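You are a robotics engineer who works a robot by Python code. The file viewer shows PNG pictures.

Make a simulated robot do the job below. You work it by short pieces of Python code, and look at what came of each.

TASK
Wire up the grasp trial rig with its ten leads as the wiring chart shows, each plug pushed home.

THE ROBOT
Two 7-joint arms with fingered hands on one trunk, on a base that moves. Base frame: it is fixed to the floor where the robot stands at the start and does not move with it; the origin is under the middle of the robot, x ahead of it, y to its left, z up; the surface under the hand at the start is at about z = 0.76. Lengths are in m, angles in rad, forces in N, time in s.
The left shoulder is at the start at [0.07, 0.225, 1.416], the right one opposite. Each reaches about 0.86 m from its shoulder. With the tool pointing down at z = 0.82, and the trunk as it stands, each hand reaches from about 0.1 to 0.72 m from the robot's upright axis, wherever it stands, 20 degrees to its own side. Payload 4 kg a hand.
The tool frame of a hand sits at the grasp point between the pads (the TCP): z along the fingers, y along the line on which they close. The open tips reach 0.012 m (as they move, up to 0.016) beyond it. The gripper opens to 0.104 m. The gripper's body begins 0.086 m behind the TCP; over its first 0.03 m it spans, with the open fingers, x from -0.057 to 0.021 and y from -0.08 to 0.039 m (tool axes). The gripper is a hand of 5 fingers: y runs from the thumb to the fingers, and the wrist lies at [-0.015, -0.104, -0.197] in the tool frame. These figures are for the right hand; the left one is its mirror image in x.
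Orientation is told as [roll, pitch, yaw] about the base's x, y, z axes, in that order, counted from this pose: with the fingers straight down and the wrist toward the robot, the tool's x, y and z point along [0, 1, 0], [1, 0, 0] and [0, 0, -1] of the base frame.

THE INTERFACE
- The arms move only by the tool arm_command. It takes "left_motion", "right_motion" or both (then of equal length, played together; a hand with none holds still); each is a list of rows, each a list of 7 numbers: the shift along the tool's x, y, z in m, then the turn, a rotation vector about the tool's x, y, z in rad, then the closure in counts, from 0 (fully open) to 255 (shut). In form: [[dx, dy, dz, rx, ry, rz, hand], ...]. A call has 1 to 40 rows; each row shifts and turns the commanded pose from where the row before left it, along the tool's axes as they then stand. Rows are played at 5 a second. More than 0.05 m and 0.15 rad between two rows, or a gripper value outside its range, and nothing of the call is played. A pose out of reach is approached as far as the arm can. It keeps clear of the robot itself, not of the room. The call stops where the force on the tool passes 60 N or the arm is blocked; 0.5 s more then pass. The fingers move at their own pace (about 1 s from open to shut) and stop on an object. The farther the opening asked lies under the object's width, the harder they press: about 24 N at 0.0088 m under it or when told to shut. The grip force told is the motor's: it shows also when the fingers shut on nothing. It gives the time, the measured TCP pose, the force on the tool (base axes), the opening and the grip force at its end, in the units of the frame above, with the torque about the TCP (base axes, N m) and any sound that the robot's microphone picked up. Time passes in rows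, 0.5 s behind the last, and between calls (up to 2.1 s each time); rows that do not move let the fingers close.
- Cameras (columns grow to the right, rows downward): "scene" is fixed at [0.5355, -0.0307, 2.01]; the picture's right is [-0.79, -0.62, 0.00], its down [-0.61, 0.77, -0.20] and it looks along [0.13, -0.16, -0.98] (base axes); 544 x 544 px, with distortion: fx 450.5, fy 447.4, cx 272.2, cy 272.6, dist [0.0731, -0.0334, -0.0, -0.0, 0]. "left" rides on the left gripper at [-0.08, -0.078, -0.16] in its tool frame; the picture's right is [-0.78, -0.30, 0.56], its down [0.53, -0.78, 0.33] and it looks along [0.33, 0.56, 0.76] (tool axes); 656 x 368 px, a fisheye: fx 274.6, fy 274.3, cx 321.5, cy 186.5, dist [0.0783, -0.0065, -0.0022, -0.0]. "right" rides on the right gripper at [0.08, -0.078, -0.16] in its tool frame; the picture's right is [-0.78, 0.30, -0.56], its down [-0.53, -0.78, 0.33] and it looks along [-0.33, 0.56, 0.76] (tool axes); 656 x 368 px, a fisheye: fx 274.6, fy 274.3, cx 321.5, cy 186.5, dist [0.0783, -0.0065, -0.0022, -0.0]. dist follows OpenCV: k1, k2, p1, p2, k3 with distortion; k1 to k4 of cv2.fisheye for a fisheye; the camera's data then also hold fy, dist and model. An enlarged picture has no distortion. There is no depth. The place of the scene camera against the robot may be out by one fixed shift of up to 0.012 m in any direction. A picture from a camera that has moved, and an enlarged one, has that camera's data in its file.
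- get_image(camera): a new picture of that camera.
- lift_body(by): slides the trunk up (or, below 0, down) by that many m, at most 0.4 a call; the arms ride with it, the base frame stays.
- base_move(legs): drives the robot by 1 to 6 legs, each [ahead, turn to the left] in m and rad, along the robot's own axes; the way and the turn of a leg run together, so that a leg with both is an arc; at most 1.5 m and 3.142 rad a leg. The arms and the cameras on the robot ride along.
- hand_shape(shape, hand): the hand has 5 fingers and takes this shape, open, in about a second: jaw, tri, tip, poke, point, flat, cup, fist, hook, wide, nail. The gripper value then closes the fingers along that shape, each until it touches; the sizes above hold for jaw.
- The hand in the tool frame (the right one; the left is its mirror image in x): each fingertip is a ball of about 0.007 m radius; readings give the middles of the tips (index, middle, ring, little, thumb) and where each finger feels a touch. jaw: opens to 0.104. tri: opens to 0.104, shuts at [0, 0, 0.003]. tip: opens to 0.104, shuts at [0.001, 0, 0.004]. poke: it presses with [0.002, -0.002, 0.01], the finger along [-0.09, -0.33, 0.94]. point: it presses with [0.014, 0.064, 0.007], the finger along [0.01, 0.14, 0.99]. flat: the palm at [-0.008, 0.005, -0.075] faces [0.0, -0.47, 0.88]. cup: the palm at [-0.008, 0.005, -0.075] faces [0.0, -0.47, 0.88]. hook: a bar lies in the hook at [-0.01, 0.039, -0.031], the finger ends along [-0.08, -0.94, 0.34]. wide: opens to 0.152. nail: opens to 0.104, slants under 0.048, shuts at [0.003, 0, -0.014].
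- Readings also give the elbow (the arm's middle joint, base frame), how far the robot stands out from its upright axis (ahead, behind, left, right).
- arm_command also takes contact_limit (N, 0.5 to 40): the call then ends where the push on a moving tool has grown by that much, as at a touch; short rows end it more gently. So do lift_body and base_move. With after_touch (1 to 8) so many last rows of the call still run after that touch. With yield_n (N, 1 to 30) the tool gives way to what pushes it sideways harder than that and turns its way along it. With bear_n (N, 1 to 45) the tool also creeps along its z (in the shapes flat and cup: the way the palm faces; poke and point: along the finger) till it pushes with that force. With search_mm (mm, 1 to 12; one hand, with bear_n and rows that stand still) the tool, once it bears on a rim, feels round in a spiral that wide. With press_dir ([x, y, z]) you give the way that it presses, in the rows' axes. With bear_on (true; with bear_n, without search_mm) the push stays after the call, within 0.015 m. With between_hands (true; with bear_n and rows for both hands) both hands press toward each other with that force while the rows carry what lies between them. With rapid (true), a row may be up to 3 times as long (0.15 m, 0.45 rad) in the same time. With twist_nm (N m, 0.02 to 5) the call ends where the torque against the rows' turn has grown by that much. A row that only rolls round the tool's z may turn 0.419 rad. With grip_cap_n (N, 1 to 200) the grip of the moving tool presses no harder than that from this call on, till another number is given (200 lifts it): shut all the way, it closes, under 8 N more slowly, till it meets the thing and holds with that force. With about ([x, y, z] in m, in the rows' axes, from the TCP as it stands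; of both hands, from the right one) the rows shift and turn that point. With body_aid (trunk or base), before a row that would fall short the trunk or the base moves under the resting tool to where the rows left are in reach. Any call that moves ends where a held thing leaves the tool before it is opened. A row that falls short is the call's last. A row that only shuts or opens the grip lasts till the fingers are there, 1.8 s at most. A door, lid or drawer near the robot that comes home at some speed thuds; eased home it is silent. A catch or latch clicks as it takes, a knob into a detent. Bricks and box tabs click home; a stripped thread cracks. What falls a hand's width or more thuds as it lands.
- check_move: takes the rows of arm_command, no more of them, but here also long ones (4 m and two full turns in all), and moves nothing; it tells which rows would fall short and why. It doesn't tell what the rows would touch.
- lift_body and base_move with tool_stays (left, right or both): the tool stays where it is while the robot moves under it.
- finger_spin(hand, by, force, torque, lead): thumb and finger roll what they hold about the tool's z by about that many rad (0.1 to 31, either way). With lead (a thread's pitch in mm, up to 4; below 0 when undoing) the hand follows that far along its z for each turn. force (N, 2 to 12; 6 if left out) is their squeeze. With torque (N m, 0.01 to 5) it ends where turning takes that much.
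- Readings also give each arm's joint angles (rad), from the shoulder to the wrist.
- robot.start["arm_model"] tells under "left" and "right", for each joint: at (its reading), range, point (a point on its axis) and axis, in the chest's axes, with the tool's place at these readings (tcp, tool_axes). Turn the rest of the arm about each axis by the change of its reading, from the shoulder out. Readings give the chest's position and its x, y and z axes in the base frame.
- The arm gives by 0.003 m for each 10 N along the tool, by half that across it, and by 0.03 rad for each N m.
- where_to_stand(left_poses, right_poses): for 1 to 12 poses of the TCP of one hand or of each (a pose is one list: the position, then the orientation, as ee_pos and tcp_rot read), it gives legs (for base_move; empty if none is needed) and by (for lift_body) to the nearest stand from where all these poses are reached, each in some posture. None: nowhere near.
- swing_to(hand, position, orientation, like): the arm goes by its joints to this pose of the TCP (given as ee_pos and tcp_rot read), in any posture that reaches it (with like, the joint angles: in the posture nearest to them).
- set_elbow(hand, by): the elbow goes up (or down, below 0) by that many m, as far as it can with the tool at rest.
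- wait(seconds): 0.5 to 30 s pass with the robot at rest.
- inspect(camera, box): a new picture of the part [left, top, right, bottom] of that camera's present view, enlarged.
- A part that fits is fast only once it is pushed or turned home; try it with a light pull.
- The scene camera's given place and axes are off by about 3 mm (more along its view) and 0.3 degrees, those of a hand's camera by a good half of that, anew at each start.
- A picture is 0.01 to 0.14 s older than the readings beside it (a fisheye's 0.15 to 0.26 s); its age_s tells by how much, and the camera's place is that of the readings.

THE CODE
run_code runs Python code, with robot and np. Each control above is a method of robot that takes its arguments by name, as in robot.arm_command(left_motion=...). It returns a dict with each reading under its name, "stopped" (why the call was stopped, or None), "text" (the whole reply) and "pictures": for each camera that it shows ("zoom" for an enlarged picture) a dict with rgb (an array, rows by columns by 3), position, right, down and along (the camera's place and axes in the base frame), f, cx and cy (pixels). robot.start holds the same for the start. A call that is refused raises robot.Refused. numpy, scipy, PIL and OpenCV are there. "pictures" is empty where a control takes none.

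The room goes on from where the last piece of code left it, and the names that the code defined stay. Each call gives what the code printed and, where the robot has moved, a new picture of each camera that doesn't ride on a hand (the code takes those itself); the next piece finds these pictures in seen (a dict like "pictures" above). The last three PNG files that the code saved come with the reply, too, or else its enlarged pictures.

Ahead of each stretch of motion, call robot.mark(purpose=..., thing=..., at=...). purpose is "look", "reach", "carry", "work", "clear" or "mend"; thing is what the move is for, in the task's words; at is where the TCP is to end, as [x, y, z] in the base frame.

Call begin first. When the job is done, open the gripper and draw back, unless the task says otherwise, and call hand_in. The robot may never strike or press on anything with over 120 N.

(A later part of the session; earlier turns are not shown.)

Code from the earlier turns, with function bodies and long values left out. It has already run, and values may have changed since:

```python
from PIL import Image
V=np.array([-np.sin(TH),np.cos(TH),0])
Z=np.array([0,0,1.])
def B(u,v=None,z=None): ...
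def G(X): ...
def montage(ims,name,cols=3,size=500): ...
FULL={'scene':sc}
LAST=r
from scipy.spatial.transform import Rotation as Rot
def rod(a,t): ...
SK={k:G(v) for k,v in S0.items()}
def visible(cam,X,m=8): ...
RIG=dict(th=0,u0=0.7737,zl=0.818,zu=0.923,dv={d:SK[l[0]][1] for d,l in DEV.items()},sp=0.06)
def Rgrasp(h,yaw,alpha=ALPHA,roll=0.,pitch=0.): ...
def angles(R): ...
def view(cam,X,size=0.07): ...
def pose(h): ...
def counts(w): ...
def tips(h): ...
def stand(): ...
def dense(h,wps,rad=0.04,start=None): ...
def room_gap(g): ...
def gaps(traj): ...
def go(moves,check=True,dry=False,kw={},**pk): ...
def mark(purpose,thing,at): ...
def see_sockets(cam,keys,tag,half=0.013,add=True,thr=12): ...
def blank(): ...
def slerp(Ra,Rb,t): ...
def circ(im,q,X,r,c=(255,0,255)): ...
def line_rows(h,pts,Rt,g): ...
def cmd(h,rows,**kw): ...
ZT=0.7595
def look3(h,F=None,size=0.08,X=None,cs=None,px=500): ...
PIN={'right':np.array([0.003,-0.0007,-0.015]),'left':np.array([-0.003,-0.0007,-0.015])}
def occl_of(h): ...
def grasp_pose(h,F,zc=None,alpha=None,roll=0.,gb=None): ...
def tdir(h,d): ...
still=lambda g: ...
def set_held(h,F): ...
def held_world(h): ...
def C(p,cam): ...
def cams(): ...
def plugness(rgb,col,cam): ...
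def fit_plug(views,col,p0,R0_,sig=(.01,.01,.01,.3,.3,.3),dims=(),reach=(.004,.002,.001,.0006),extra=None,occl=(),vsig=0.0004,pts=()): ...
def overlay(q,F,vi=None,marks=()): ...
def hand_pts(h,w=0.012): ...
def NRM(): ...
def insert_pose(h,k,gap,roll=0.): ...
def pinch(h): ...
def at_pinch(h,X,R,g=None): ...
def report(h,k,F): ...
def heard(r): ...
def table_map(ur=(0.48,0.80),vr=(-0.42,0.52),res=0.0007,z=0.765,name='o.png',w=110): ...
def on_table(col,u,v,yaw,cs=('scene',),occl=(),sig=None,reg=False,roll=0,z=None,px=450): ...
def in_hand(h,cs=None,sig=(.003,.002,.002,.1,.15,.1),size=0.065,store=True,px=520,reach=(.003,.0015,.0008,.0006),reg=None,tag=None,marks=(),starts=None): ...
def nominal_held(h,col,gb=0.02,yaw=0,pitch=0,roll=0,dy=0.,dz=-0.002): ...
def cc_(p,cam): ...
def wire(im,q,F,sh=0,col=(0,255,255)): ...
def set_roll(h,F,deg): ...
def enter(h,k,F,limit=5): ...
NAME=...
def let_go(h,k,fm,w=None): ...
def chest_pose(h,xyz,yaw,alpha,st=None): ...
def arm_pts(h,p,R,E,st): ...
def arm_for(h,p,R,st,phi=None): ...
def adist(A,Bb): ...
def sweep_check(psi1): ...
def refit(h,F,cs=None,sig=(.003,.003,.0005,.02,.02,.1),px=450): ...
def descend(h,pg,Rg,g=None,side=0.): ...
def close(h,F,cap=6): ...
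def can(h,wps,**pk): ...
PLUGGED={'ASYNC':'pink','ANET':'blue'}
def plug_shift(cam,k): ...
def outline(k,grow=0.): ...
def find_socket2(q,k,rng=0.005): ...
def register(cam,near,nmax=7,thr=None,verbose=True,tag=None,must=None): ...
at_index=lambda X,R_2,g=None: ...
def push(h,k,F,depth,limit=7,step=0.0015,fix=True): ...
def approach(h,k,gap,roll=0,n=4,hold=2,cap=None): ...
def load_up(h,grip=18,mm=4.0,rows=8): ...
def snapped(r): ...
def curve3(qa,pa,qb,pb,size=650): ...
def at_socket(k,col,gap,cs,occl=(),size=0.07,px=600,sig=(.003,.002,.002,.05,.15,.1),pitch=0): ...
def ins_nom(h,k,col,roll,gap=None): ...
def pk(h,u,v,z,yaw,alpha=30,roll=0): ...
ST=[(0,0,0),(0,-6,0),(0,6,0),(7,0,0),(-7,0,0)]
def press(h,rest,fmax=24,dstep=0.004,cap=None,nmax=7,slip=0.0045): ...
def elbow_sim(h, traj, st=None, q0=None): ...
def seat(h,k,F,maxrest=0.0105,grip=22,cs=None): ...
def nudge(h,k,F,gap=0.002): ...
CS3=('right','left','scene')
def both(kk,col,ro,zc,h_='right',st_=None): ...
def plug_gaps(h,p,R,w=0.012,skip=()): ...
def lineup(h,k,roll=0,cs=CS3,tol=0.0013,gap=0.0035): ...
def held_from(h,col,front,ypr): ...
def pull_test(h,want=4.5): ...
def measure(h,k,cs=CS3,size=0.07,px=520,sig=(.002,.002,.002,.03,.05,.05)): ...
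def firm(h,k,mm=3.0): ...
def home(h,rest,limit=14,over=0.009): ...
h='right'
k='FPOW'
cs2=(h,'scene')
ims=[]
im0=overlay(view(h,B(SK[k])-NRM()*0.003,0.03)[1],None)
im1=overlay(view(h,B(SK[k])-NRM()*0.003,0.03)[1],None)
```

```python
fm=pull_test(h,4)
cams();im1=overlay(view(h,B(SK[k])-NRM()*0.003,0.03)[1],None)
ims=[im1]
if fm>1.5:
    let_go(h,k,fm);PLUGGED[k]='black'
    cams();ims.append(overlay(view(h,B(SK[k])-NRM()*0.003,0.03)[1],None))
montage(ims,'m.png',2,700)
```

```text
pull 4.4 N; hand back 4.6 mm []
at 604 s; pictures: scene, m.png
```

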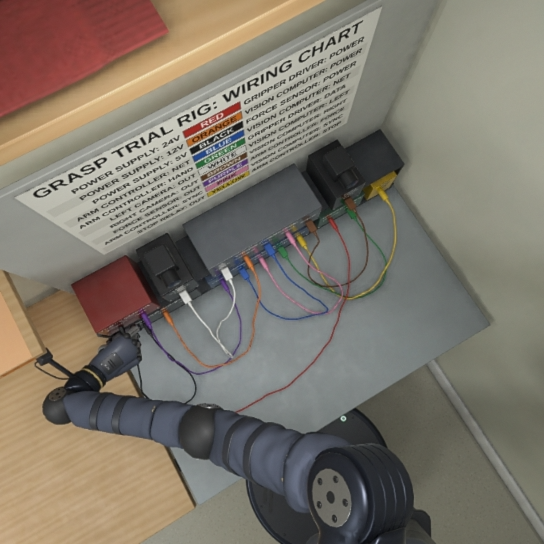

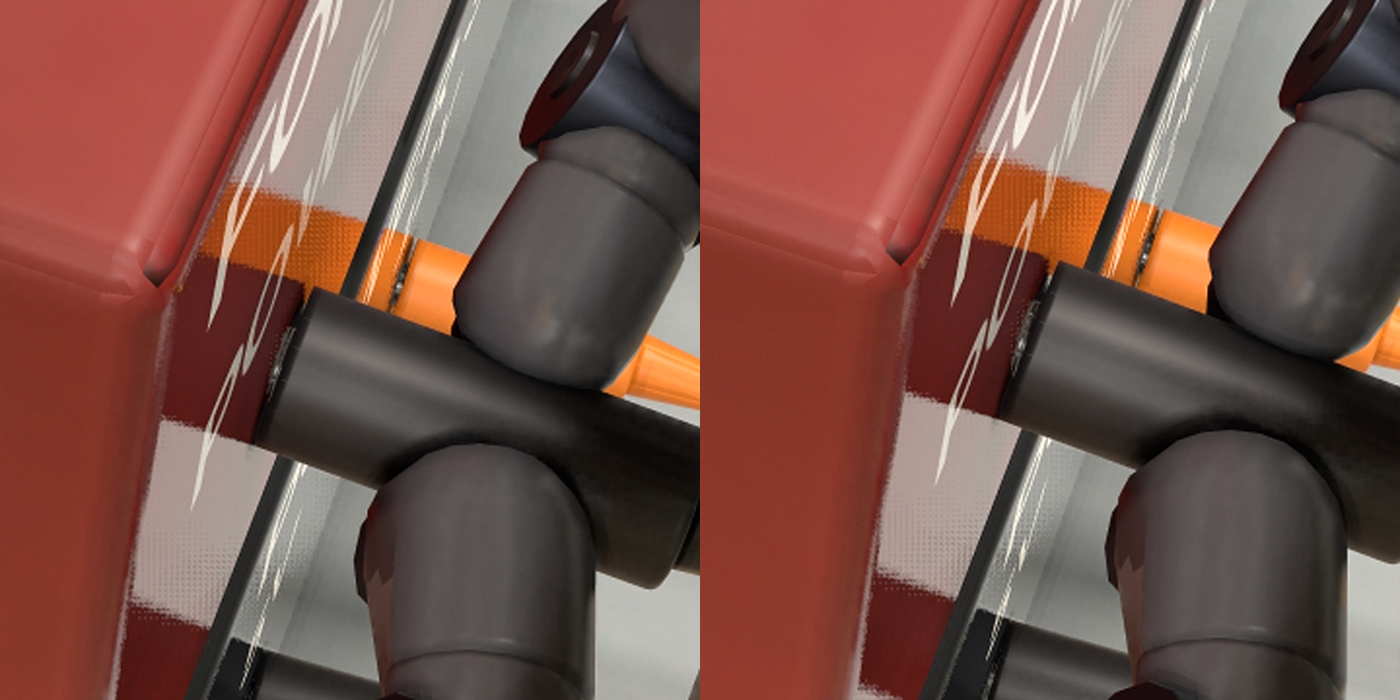

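```python
cams()
Fr=on_table('red',0.4562,0.4302,89,('left',),sig=(.01,.01,.0005,.02,.02,.3))
Image.fromarray(FULL['left']['rgb']).resize((1312,736)).save('o.png')
T=np.array(LAST[h+'_fingertips']);print(T[0,1]-T[4,1])
```

```text
red [0.4602 0.4288 0.7653] yaw,pitch,roll [89.1 -0.2  0. ] [156] 0.2
0.0249
at 604 s; pictures: m.png, o.png
```

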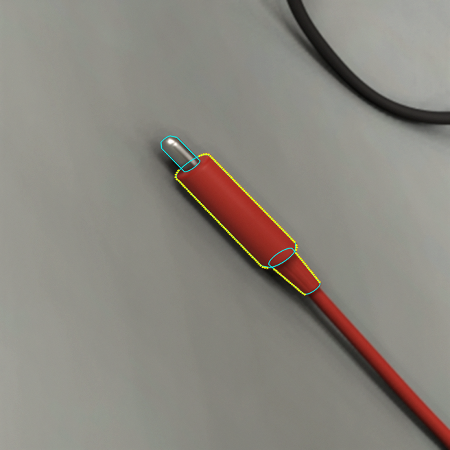

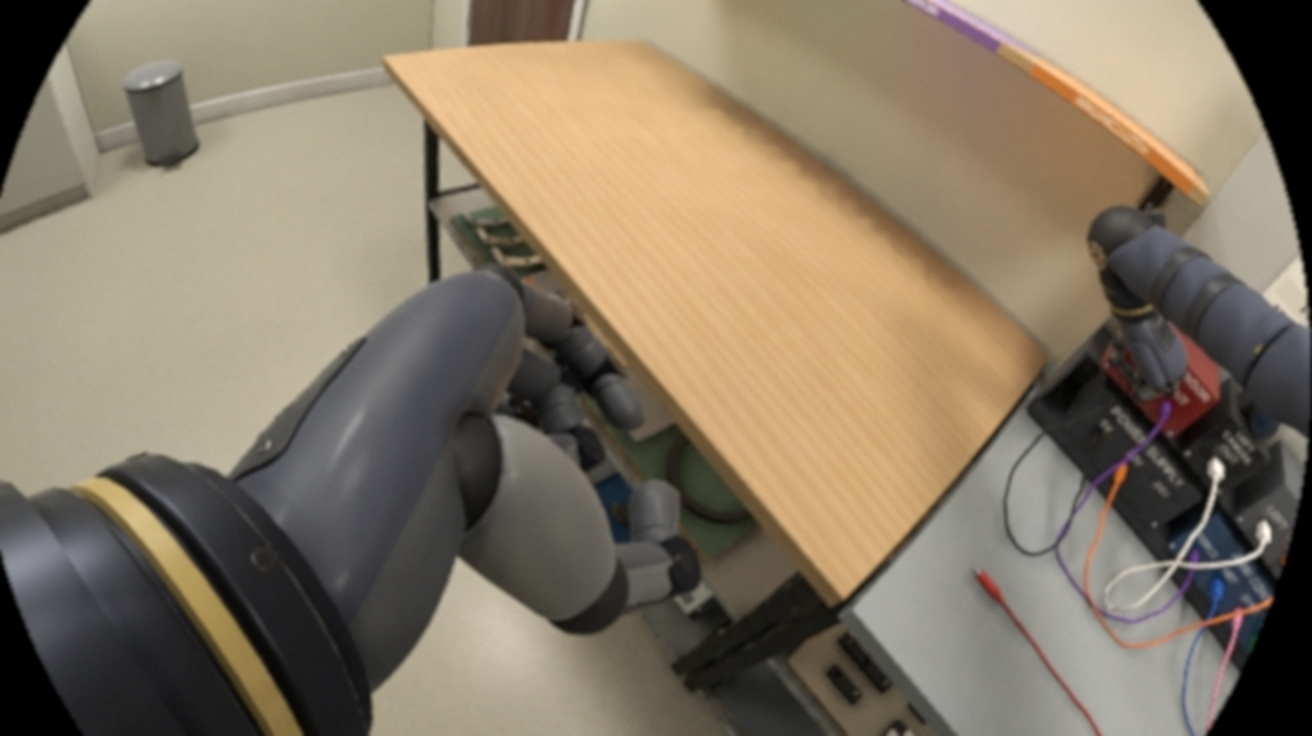

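```python
F=Fr;pg,Rg=grasp_pose(h,F,gb=0.0215,alpha=np.radians(31),zc=ZT+0.0085)
p,R=pose(h);c0=p+R@PIN[h];g=counts(0.0225)
wps=[at_pinch(h,c0+B(-0.022,0,0.025),R),pk(h,0.64,0.448,0.985,8,27,-0.17),pk(h,0.55,0.44,0.96,35,29,-0.08),pk(h,0.475,0.415,0.88,75,31,0),(pg+[0,0,0.055],Rg,g),(pg+[0,0,0.028],Rg,g)]
rows,traj=go({h:wps},step=0.028,turn=0.12,rad=0.04,hold=2,dry=True)
print([round(r_[6]) for r_ in rows[h]])
cams();montage([overlay(view(h,B(SK[k])-NRM()*0.018,0.07)[1],None)],'m.png',1,500)
```

```text
rows 22 | every row is in reach
right fingertips at the last pose, as now bent (base frame): [[0.595, 0.199, 0.794], [0.566, 0.177, 0.825], [0.557, 0.161, 0.822], [0.551, 0.15, 0.82], [0.563, 0.214, 0.794]] | {('right', 'rig'): (0.0179, 0, 1), ('right', 'shelf'): (0.0077, 1, 20), ('right', 'table'): (0.0295, 19, 1)}
[205, 205, 205, 205, 205, 205, 205, 205, 205, 205, 205, 205, 205, 205, 204, 204, 202, 200, 200, 200, 200, 200]
at 604 s; pictures: scene, m.png
```

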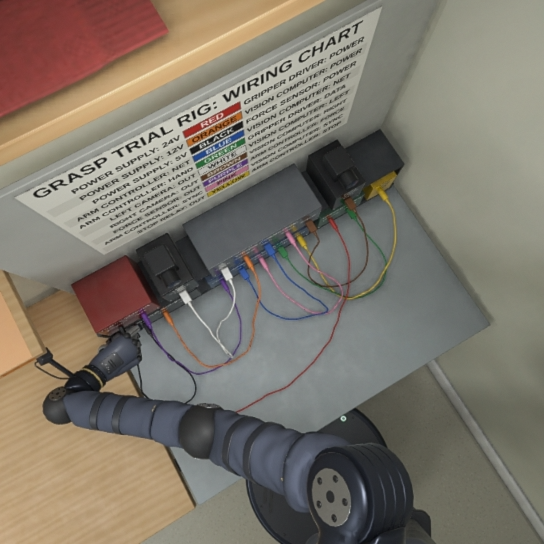

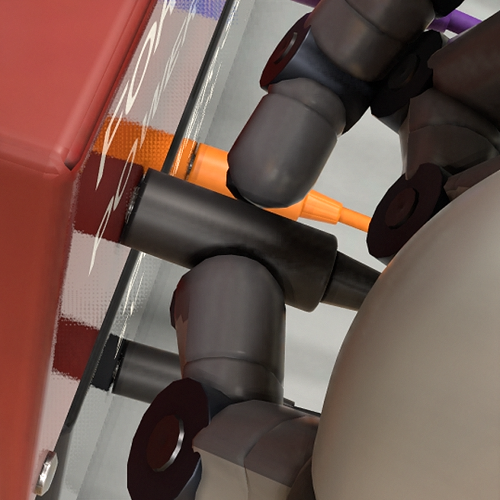

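```python
R1=rod(NRM(),-0.05)@R
print(np.degrees(Rot.from_matrix(Rgrasp(h,RIG['th'],np.radians(25),-0.19).T@R).as_rotvec()),np.degrees(Rot.from_matrix(Rgrasp(h,RIG['th'],np.radians(25),-0.24).T@R1).as_rotvec()))
for R1 in(R,rod(NRM(),-0.05)@R,rod(NRM(),0.05)@R):
    wps=[at_pinch(h,c0+B(-0.03,-0.001,0.011),R1),pk(h,0.655,0.44,0.965,6,27,-0.22),pk(h,0.55,0.435,0.955,35,29,-0.1),pk(h,0.475,0.415,0.88,75,31,0),(pg+[0,0,0.055],Rg,g),(pg+[0,0,0.028],Rg,g)]
    rows,traj=go({h:wps},step=0.028,turn=0.12,rad=0.04,hold=2,dry=True)
```

```text
[-0.7422  2.2007  1.3754] [-0.7422  2.2007  1.3754]
rows 21 | every row is in reach
right fingertips at the last pose, as now bent (base frame): [[0.596, 0.2, 0.794], [0.567, 0.178, 0.825], [0.558, 0.162, 0.822], [0.552, 0.15, 0.82], [0.564, 0.214, 0.794]] | {('right', 'rig'): (0.0206, 0, 1), ('right', 'shelf'): (0.0187, 1, 20), ('right', 'table'): (0.0295, 18, 1)}
rows 21 | every row is in reach
right fingertips at the last pose, as now bent (base frame): [[0.596, 0.2, 0.794], [0.567, 0.178, 0.825], [0.558, 0.162, 0.822], [0.552, 0.15, 0.82], [0.564, 0.214, 0.794]] | {('right', 'rig'): (0.0206, 0, 1), ('right', 'shelf'): (0.0228, 0, 30), ('right', 'table'): (0.0295, 18, 1)}
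rows 21 | every row is in reach
right fingertips at the last pose, as now bent (base frame): [[0.595, 0.199, 0.794], [0.566, 0.177, 0.825], [0.557, 0.162, 0.822], [0.551, 0.15, 0.82], [0.564, 0.214, 0.794]] | {('right', 'rig'): (0.0206, 0, 1), ('right', 'shelf'): (0.0148, 1, 20), ('right', 'table'): (0.0295, 18, 1)}
at 604 s; pictures: scene
```

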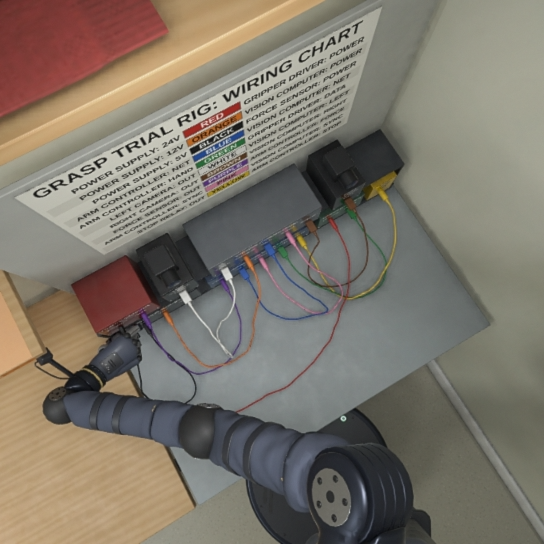

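```python
R1=rod(NRM(),-0.05)@R
wps=[at_pinch(h,c0+B(-0.03,-0.001,0.013),R1),pk(h,0.655,0.44,0.965,6,27,-0.22),pk(h,0.55,0.435,0.955,35,29,-0.1,),pk(h,0.475,0.415,0.88,75,31,0),(pg+[0,0,0.055],Rg),(pg+[0,0,0.028],Rg)]
mark('reach','red lead, free plug',pg)
r=go({h:wps},step=0.028,turn=0.12,rad=0.04,hold=2);print(r['stopped'])
F=refit(h,F,cs=(h,'scene'),sig=(.005,.005,.0005,.02,.02,.1))
T=tips(h)[[0,4]];yaw=angles(F['R'])[0];perp=B(np.sin(yaw),-np.cos(yaw),0)
print([(round((t-F['p'])@perp*1000,1),round((t-F['p'])@F['R'][:,0]*1000,1)) for t in T])
table_map((0.30,0.80),(-0.15,0.52))
```

```text
rows 21 | every row is in reach
right fingertips at the last pose, as now bent (base frame): [[0.595, 0.199, 0.794], [0.566, 0.177, 0.825], [0.557, 0.161, 0.822], [0.551, 0.15, 0.82], [0.564, 0.214, 0.794]] | {('right', 'rig'): (0.0204, 0, 1), ('right', 'shelf'): (0.0215, 1, 20), ('right', 'table'): (0.0295, 18, 1)}
None
red [0.457  0.4294 0.7656] yaw,pitch,roll [89.3 -0.1 -0.1] [83, 96] 0.24
[(np.float64(23.6), np.float64(-20.7)), (np.float64(-14.5), np.float64(-20.0))]
at 608 s; pictures: scene, m.png, o.png
```

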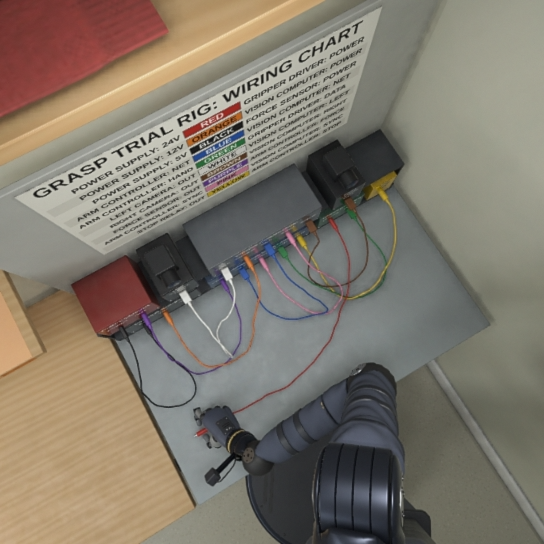

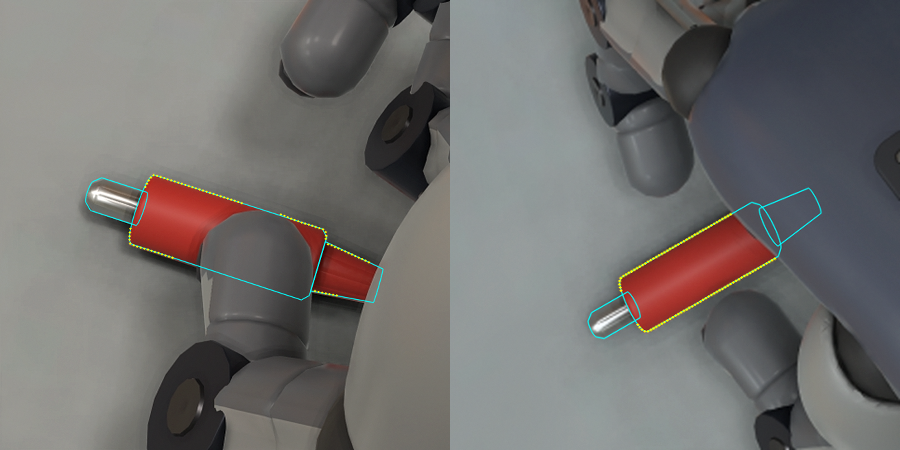

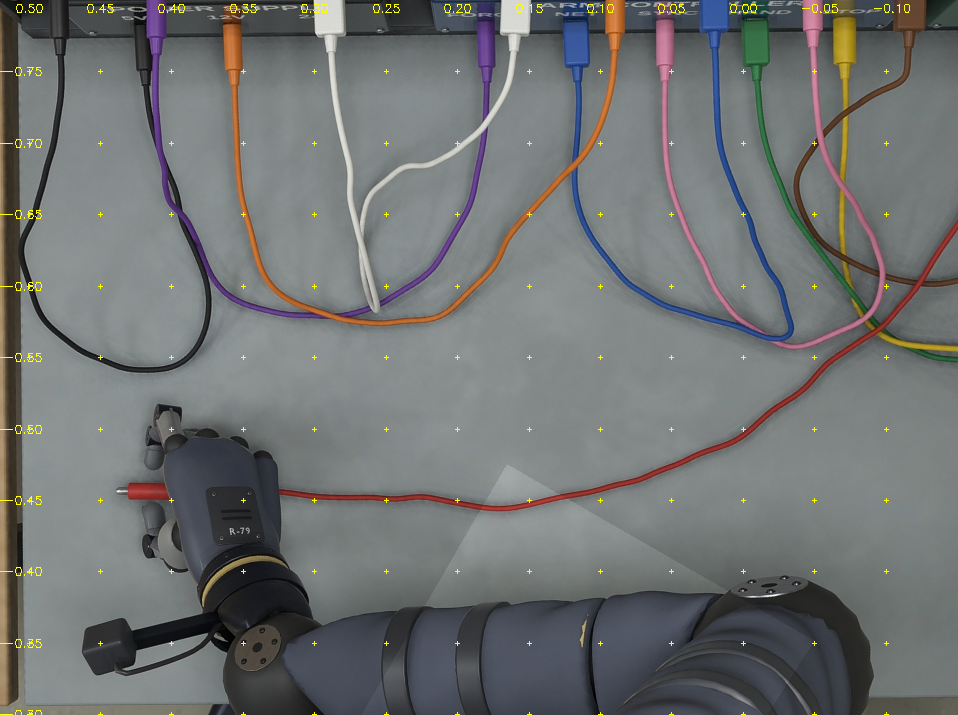

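```python
pg,Rg=grasp_pose(h,F,gb=0.022,alpha=np.radians(31),zc=ZT+0.0085)
p,R=pose(h);off=((T.mean(0)-(p+R@PIN[h]))@perp);print('tips mid rel. pinch',off)
pg=pg-perp*off*0.5
hgt=descend(h,pg,Rg)
if hgt<0.0115:
    ok=close(h,F,6);print(ok)
    F=in_hand(h,cs=CS3,sig=(.003,.003,.002,.1,.1,.1),starts=ST)
else:
    cams();montage([overlay(view(c,F['p']-F['R'][:,0]*0.015,0.08)[1],None) for c in CS3 if visible(c,F['p'],10)],'m.png',3,480)
```

```text
tips mid rel. pinch -0.0002999530192070102
down: tips above table [8.2 9.5] F [0.1 0.2 0.1] True [None, None, None, None, [-0.0014, -0.0207, -0.0073]]
closed: sep 21.0 gf 6.4 [[0.004, 0.0085, -0.013], [0.0033, -0.0125, -0.0149]] [[0.0034, 0.0051, -0.013], None, None, None, [0.0019, -0.0076, -0.013]]
True
in hand: front rel. pinch [21.4  2.1  1.1] yaw,pitch,roll [ 2.7  4.2 -0.8] [109, 108, 64] 0.32 sd [0.23 0.3  0.48] [4.7 0.5 0.1]
at 613 s; pictures: scene, m.png
```

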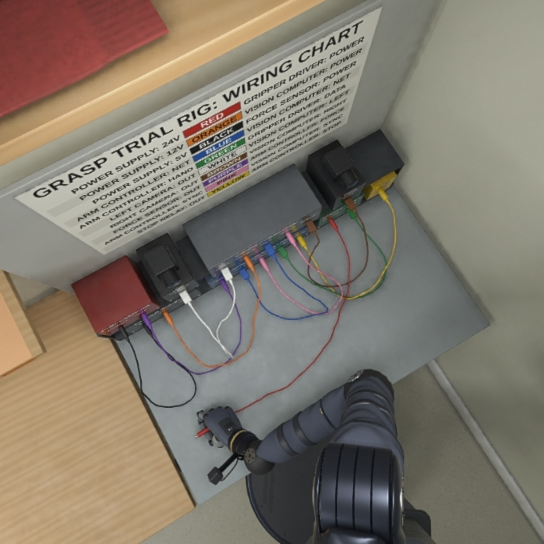

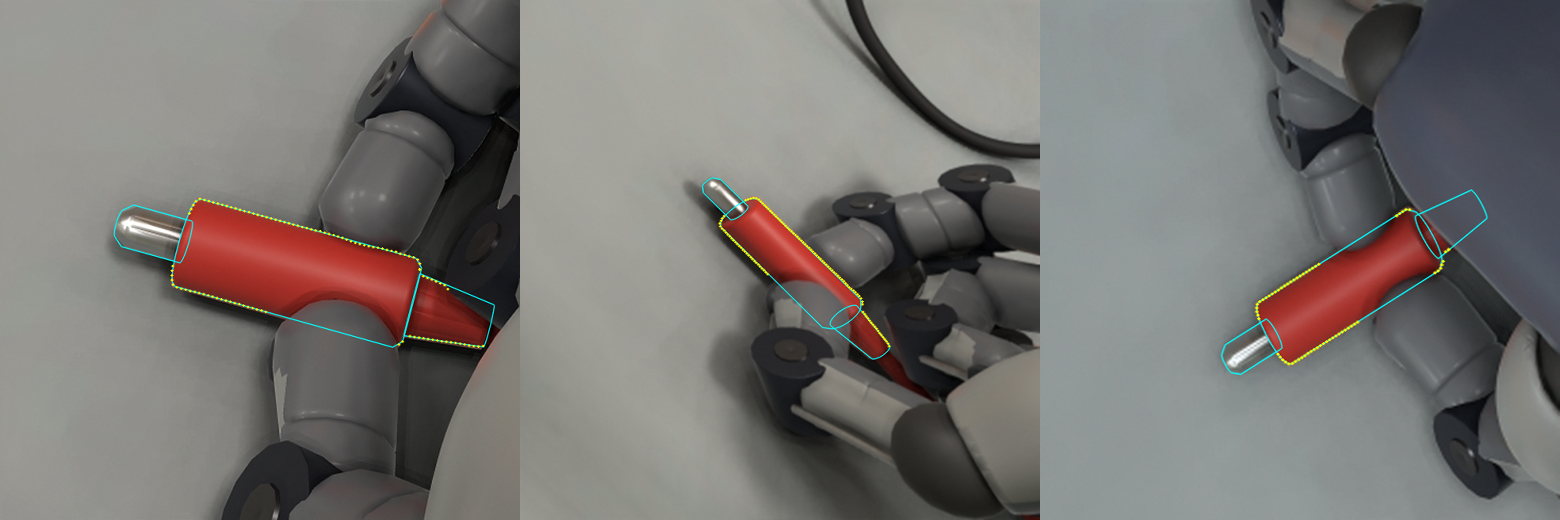

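```python
k='PS24';print(SK[k],NAME[k])
nominal_held(h,'red',0.0235,1,7,0,dy=0.0,dz=-0.0012)
for rl in(-0.1,0,0.1,0.2):
    for gp in(0.012,-0.009,-0.016):
        pi_,Ri=insert_pose(h,k,gp,rl);print(rl,gp,plug_gaps(h,pi_,Ri),gaps({h:[(pi_,Ri,255)]}))
roll=0.05
pi_,Ri=insert_pose(h,k,0.012,roll);p,R=pose(h);c0=p+R@PIN[h];print(G(c0),G(pi_+Ri@PIN[h]))
W=[(0.465,0.39,0.85,76,31,0),(0.515,0.355,0.885,48,30,0),(0.585,0.328,0.885,18,28,0.02),(0.655,0.316,0.85,3,26,0.05)]
wps=[at_pinch(h,c0+B(0,0,0.026),R,255)]+[pk(h,*w) for w in W]+[(pi_-NRM()*0.025+V*0.008+Z*0.005,Ri),(pi_,Ri)]
rows,traj=go({h:wps},step=0.024,turn=0.10,rad=0.04,hold=2,dry=True)
for t in traj[h][-12:]: print(G(t[0]+t[1]@PIN[h]),plug_gaps(h,t[0],t[1]))
```

```text
[0.7714 0.2898 0.8186] POWER SUPPLY: 24V
-0.1 0.012 {'PS12': (0.0158, 12)} {('right', 'rig'): (0.0291, 0, 21)}
-0.1 -0.009 {'LCAM': (0.0171, 34), 'PS12': (0.0114, 12)} {('right', 'rig'): (0.0081, 0, 21)}
-0.1 -0.016 {'FOUT': (0.0186, 17), 'LCAM': (0.0141, 34), 'PS12': (0.0113, 12)} {('right', 'rig'): (0.0011, 0, 21)}
0 0.012 {'PS12': (0.0176, 12)} {('right', 'rig'): (0.0298, 0, 21)}
0 -0.009 {'LCAM': (0.0163, 35), 'PS12': (0.0134, 12)} {('right', 'rig'): (0.01, 0, 21)}
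0 -0.016 {'LCAM': (0.012, 35), 'PS12': (0.0133, 12)} {('right', 'rig'): (0.004, 0, 23)}
0.1 0.012 {'PS12': (0.0199, 12)} {}
0.1 -0.009 {'LCAM': (0.0124, 35), 'PS12': (0.0158, 12)} {('right', 'rig'): (0.0136, 0, 23)}
0.1 -0.016 {'LCAM': (0.0075, 35), 'PS12': (0.0158, 12)} {('right', 'rig'): (0.0078, 0, 25)}
0.2 0.012 {} {}
0.2 -0.009 {'LCAM': (0.0103, 35), 'PS12': (0.0187, 12)} {('right', 'rig'): (0.0162, 0, 1)}
0.2 -0.016 {'LCAM': (0.0052, 35), 'PS12': (0.0186, 12)} {('right', 'rig'): (0.0092, 0, 1), ('right', 'cam'): (0.0292, 0, 21)}
[0.4562 0.408  0.7683] [0.727  0.2893 0.8198]
rows 25 | every row is in reach
right fingertips at the last pose, as now bent (base frame): [[0.781, -0.015, 0.817], [0.759, 0.006, 0.846], [0.743, 0.016, 0.845], [0.732, 0.022, 0.845], [0.788, 0.006, 0.819]] | {('right', 'table'): (0.0094, 0, 1)}
[0.5441 0.3437 0.8849] {}
[0.557  0.3388 0.8848] {}
[0.5712 0.334  0.8834] {}
[0.5874 0.3292 0.88  ] {}
[0.6066 0.3246 0.8736] {}
[0.6271 0.3207 0.8639] {}
[0.6472 0.3164 0.8538] {}
[0.6669 0.3108 0.8436] {}
[0.686  0.3036 0.8335] {}
[0.7057 0.2962 0.8248] {}
[0.7198 0.2916 0.8212] {}
[0.727  0.2893 0.8198] {'PS12': (0.0187, 12)}
at 613 s; pictures: scene
```

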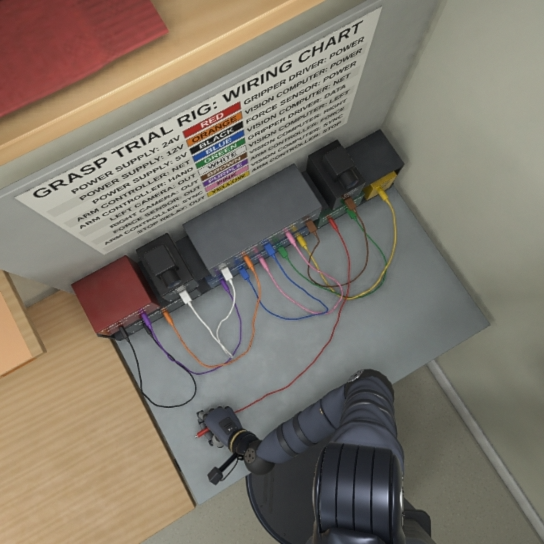

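```python
roll=0.1
pi_,Ri=insert_pose(h,k,0.012,roll)
W=[(0.465,0.39,0.85,76,31,0),(0.515,0.358,0.885,48,30,0),(0.585,0.335,0.88,18,28,0.03),(0.655,0.323,0.845,3,26,0.08)]
wps=[at_pinch(h,c0+B(0,0,0.026),R,255)]+[pk(h,*w) for w in W]+[(pi_-NRM()*0.03+V*0.014+Z*0.005,Ri),(pi_-NRM()*0.008+V*0.001,Ri),(pi_,Ri)]
mark('carry','red plug to POWER SUPPLY: 24V',pi_)
r=go({h:wps},step=0.024,turn=0.10,rad=0.04,hold=2);print(r['stopped'],G(r[h+'_force']).round(1),r[h+'_grip_force'],r.get(h+'_touch'))
F=in_hand(h,cs=CS3,reg=B(SK[k]),size=0.08,marks=[B(SK[k])],sig=(.003,.003,.002,.1,.1,.1),starts=ST)
if F: report(h,k,F)
montage([overlay(view(c,B(0.68,0.28,0.86),0.3)[1],None) for c in CS3],'o.png',3,520)
```

```text
rows 25 | every row is in reach
right fingertips at the last pose, as now bent (base frame): [[0.781, -0.015, 0.816], [0.759, 0.005, 0.846], [0.743, 0.015, 0.845], [0.732, 0.021, 0.845], [0.788, 0.006, 0.82]] | {('right', 'table'): (0.0094, 0, 1)}
None [ 0.3 -0.2  0. ] 2.5 [[0.0037, 0.0041, -0.013], None, None, None, [0.0022, -0.0074, -0.014]]
right 1; left 1; scene no sockets
scene 0; in hand: front rel. pinch [24.4  0.7 -0.5] yaw,pitch,roll [ 4.4  5.8 -2. ] [109, 34, 65] 0.38 sd [0.31 0.28 0.46] [4.4 0.7 0.2]
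tip rel. socket (in,left,up) mm [-12.31   3.08  -3.49] front gap 21.29 yaw,pitch,roll deg [ 4.  -0.9  4.4]
Traceback (most recent call last):
  File "code231", line 9, in <module>
    montage([overlay(view(c,B(0.68,0.28,0.86),0.3)[1],None) for c in CS3],'o.png',3,520)
                     ~~~~^^^^^^^^^^^^^^^^^^^^^^^^^
  File "code18", line 108, in view
    return cam,C(zat(cam,X,int(max(w,24))),cam)
                 ~~~^^^^^^^^^^^^^^^^^^^^^^
  File "code8", line 17, in zat
    q=zoom(cam,[x0,y0,x0+w,y0+w])
  File "code2", line 5, in zoom
    r=robot.inspect(camera=cam,box=[int(b) for b in box]); p=r['pictures']['zoom']
Refused: -82 is not a number from 0 to 368
at 618 s; pictures: scene, m.png
```

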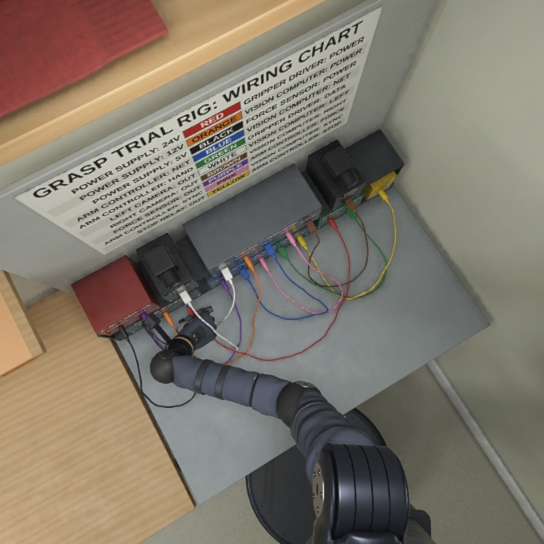

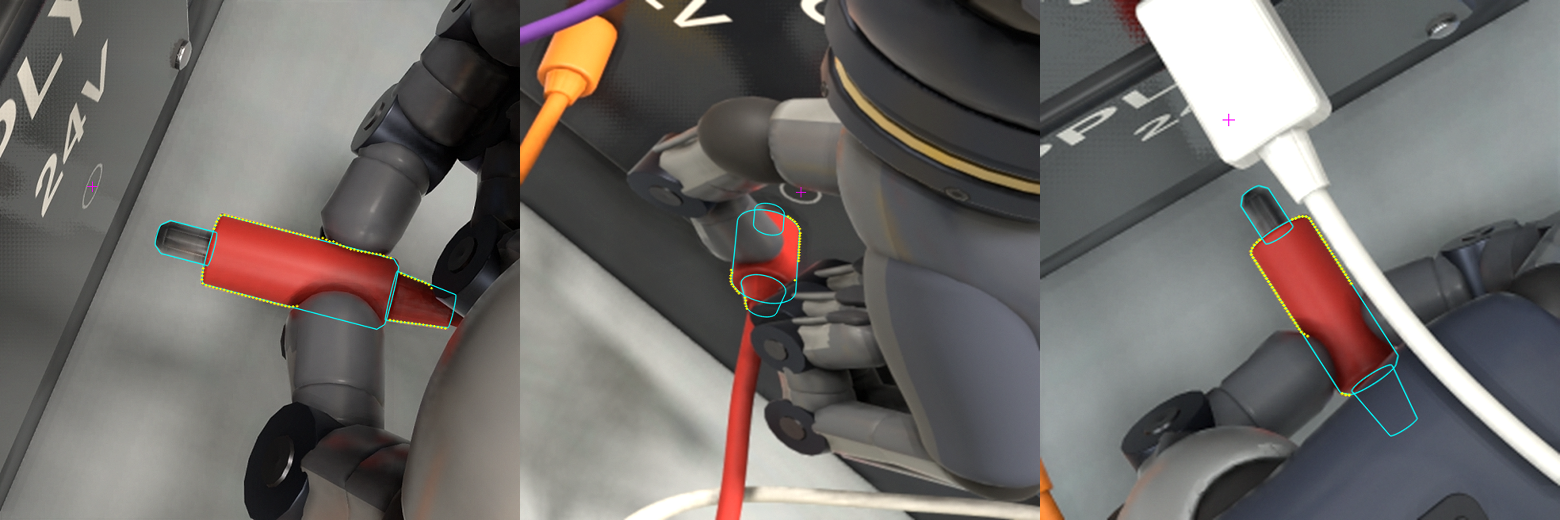

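```python
F,ok=lineup(h,k,roll,cs=CS3,tol=0.0012);print(ok)
montage([overlay(view(c,B(0.69,0.27,0.86),0.25)[1],None) for c in ('left','scene')],'o.png',2,600)
```

```text
gaps at home {('right', 'rig'): (0.0139, 0, 25)}
right 1; left 1; scene no sockets
scene 0; in hand: front rel. pinch [23.1  1.5 -1. ] yaw,pitch,roll [ 4.8  6.  -2.2] [108, 28, 48] 0.42 sd [0.3  0.27 0.44] [4.  0.6 0.2]
tip rel. socket (in,left,up) mm [-2.91  1.07 -0.73] front gap 11.91 yaw,pitch,roll deg [0.4 0.1 3.6]
right 1; left 1; scene no sockets
scene 0; in hand: front rel. pinch [23.4  1.8 -1.5] yaw,pitch,roll [ 4.8  6.5 -2. ] [86, 28, 36] 0.35 sd [0.3  0.28 0.46] [4.1 0.6 0.2]
tip rel. socket (in,left,up) mm [-2.56 -0.52  0.31] front gap 11.55 yaw,pitch,roll deg [0.4 0.6 3.8]
True
at 620 s; pictures: scene, m.png, o.png
```

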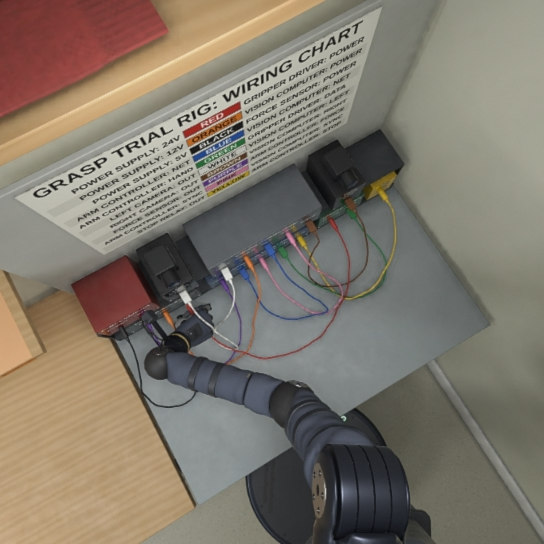

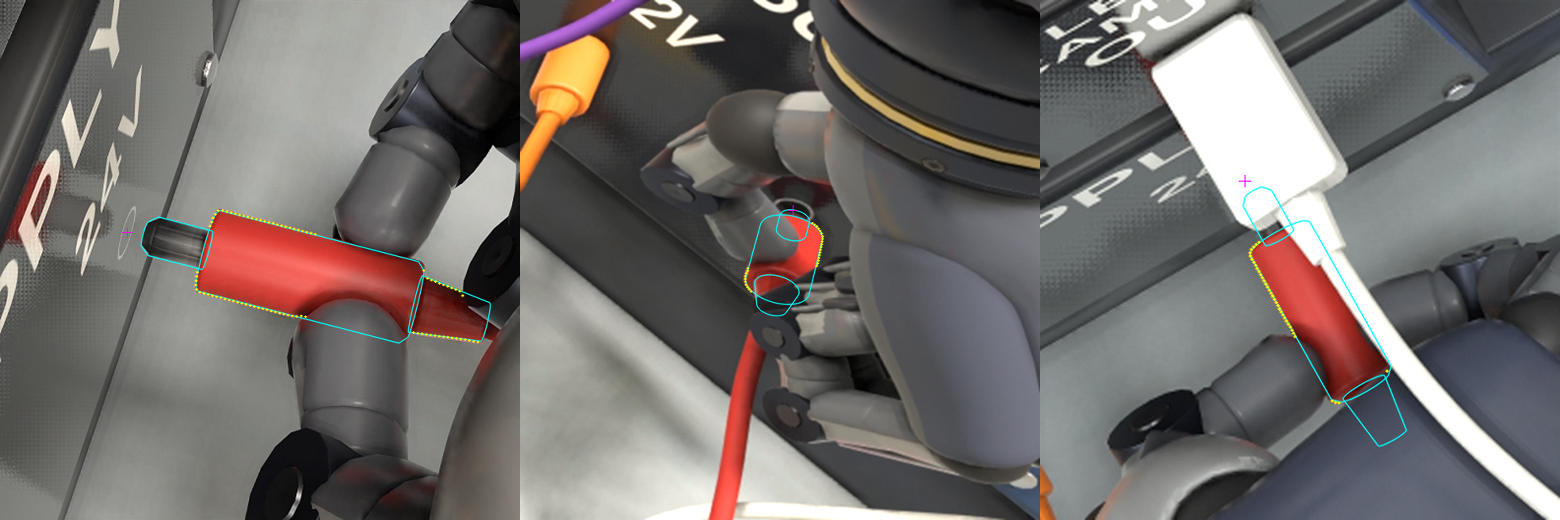

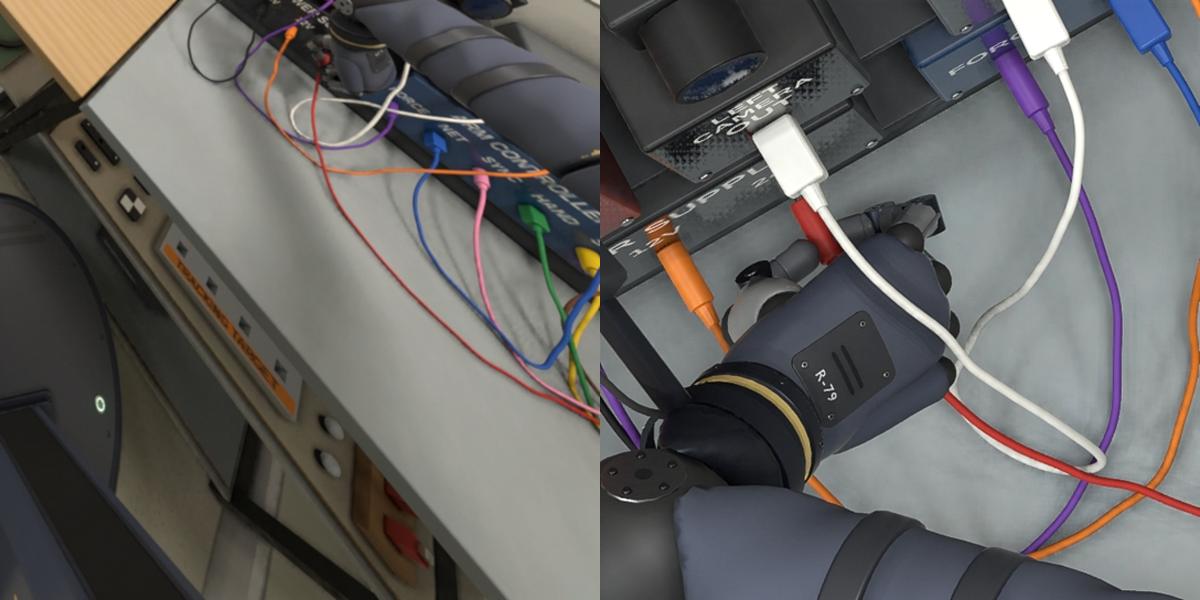

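```python
sn=seat(h,k,F,maxrest=0.0075,grip=18,cs=CS3)
print(gaps({h:[(*pose(h),255)]}),plug_gaps(h,*pose(h)),LAST.get(h+'_touch'))
im0=overlay(view(h,B(SK[k])-NRM()*0.003,0.03)[1],None);montage([im0],'o.png',1,700)
```

```text
moved 5.3 mm; []
front gap now about 6.2 F [-1.9  0.7  0.1] True
load: moved 2.5 F [-1.9  1.8  0.4] gf 18.0 []
home: moved 9.9 of 3.7 F [-11.9   1.2   1.7] gf 18.1 ['heard: snap'] stopped False
snap True
{('right', 'rig'): (0.0069, 0, 25)} {'LCAM': (0.0088, 35), 'PS12': (0.0161, 12)} [[0.0032, 0.0044, -0.0085], None, None, None, [0.004, -0.0069, -0.0096]]
at 626 s; pictures: scene, m.png, o.png
```

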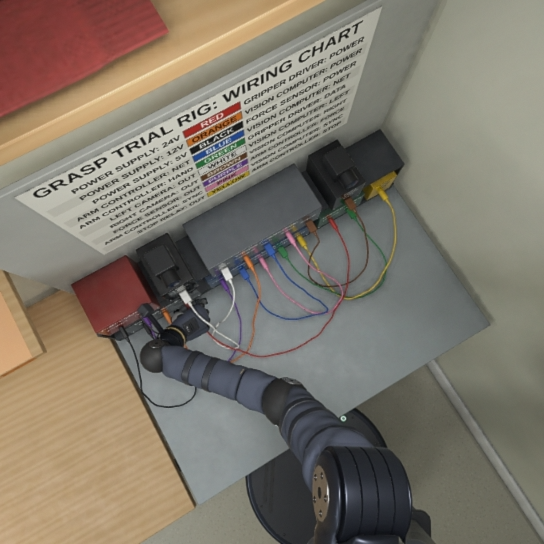

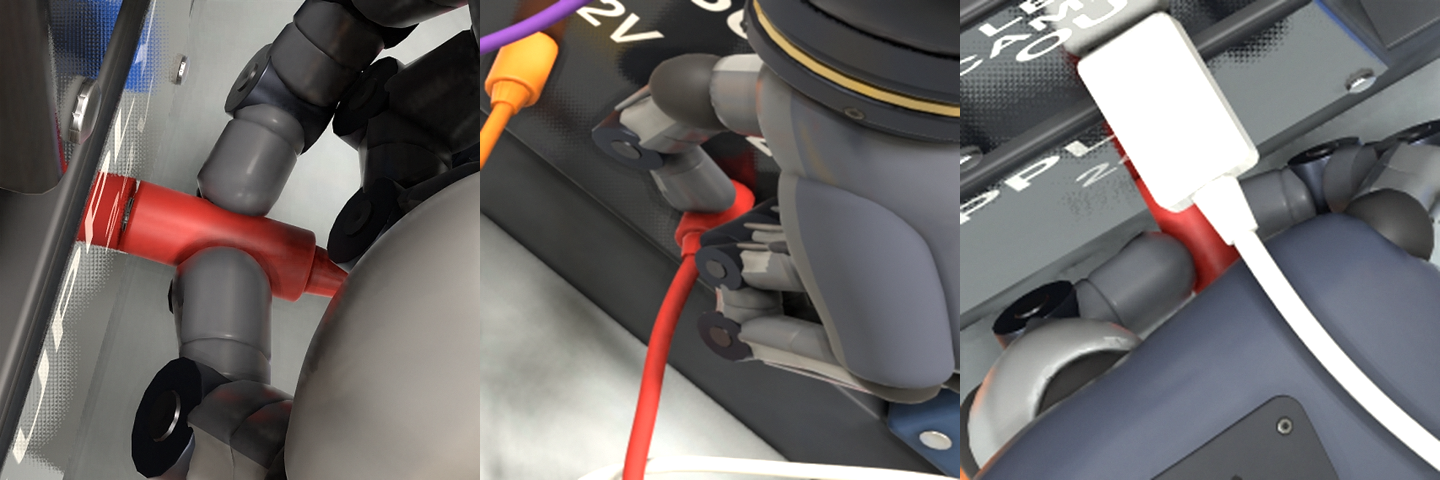

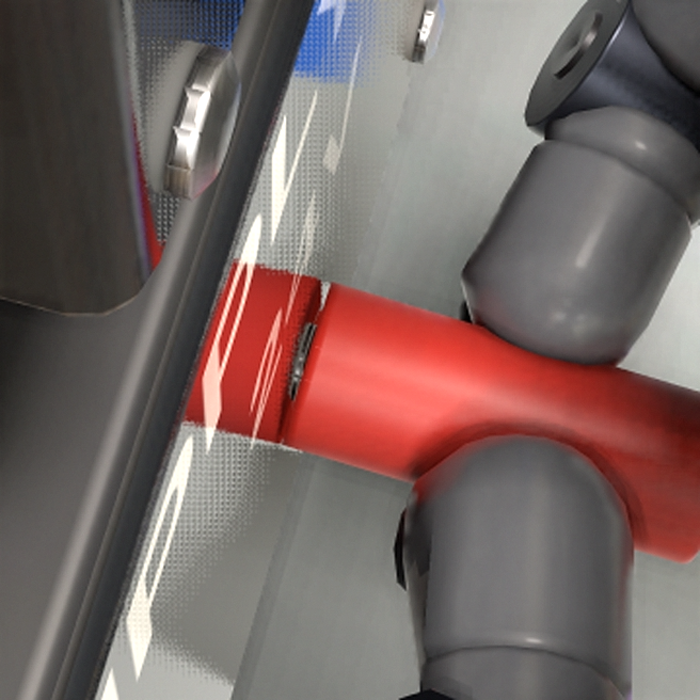

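```python
firm(h,k,1.8)
cams();im1=overlay(view(h,B(SK[k])-NRM()*0.003,0.03)[1],None)
fm=pull_test(h,4)
cams();im2=overlay(view(h,B(SK[k])-NRM()*0.003,0.03)[1],None)
montage([im0,im1,im2],'m.png',3,560)
```

```text
firm 0.4 [-12.6   1.3   1.4] []
pull 4.3 N; hand back 2.5 mm []
at 628 s; pictures: scene, m.png
```

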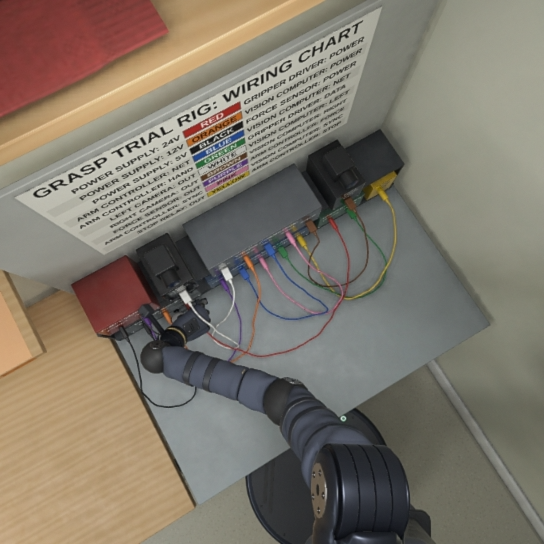

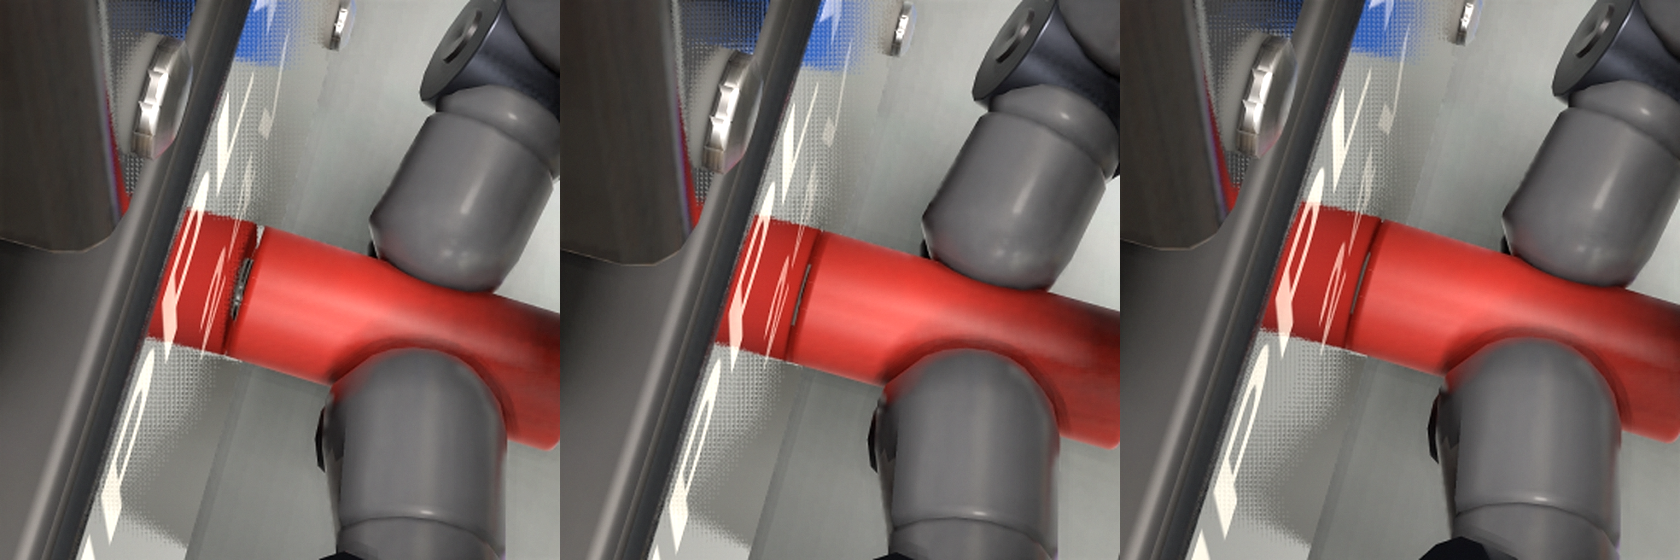

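```python
from PIL import ImageDraw
def gapviews(cam,keys,size=0.035):
    ims=[]
    for kk in keys:
        X=B(SK[kk])-NRM()*0.004
        if not visible(cam,X,14): continue
        try: im=overlay(view(cam,X,size)[1],None)
        except Exception as e: print(kk,e);continue
        im=im if isinstance(im,Image.Image) else Image.fromarray(im)
        im=im.resize((400,400));ImageDraw.Draw(im).text((6,6),kk+' '+cam,fill=(0,255,255));ims.append(im)
    return ims
def sheet(ims,name,n=5):
    w,hh=ims[0].size;rows_=(len(ims)+n-1)//n;S_=Image.new('RGB',(w*min(n,len(ims)),hh*rows_))
    for i,im in enumerate(ims): S_.paste(im,((i%n)*w,(i//n)*hh))
    S_.save(name)
cams();keys=sorted(list(PLUGGED)+['PS24'],key=lambda kk:-SK[kk][1]);print(keys,len(keys))
sheet(gapviews(h,keys),'m.png',4)
Image.fromarray(FULL[h]['rgb']).resize((1312,736)).save('o.png')
```

```text
['FPOW', 'PS5', 'FOUT', 'PS12', 'PS24', 'LCAM', 'AFORCE', 'VLEFT', 'ANET', 'VPOW', 'ASYNC', 'VNET', 'AHAND', 'VSYNC', 'ASTOP', 'VRIGHT', 'GPOW', 'RCAM', 'GDATA', 'SOUT'] 20
at 628 s; pictures: m.png, o.png
```

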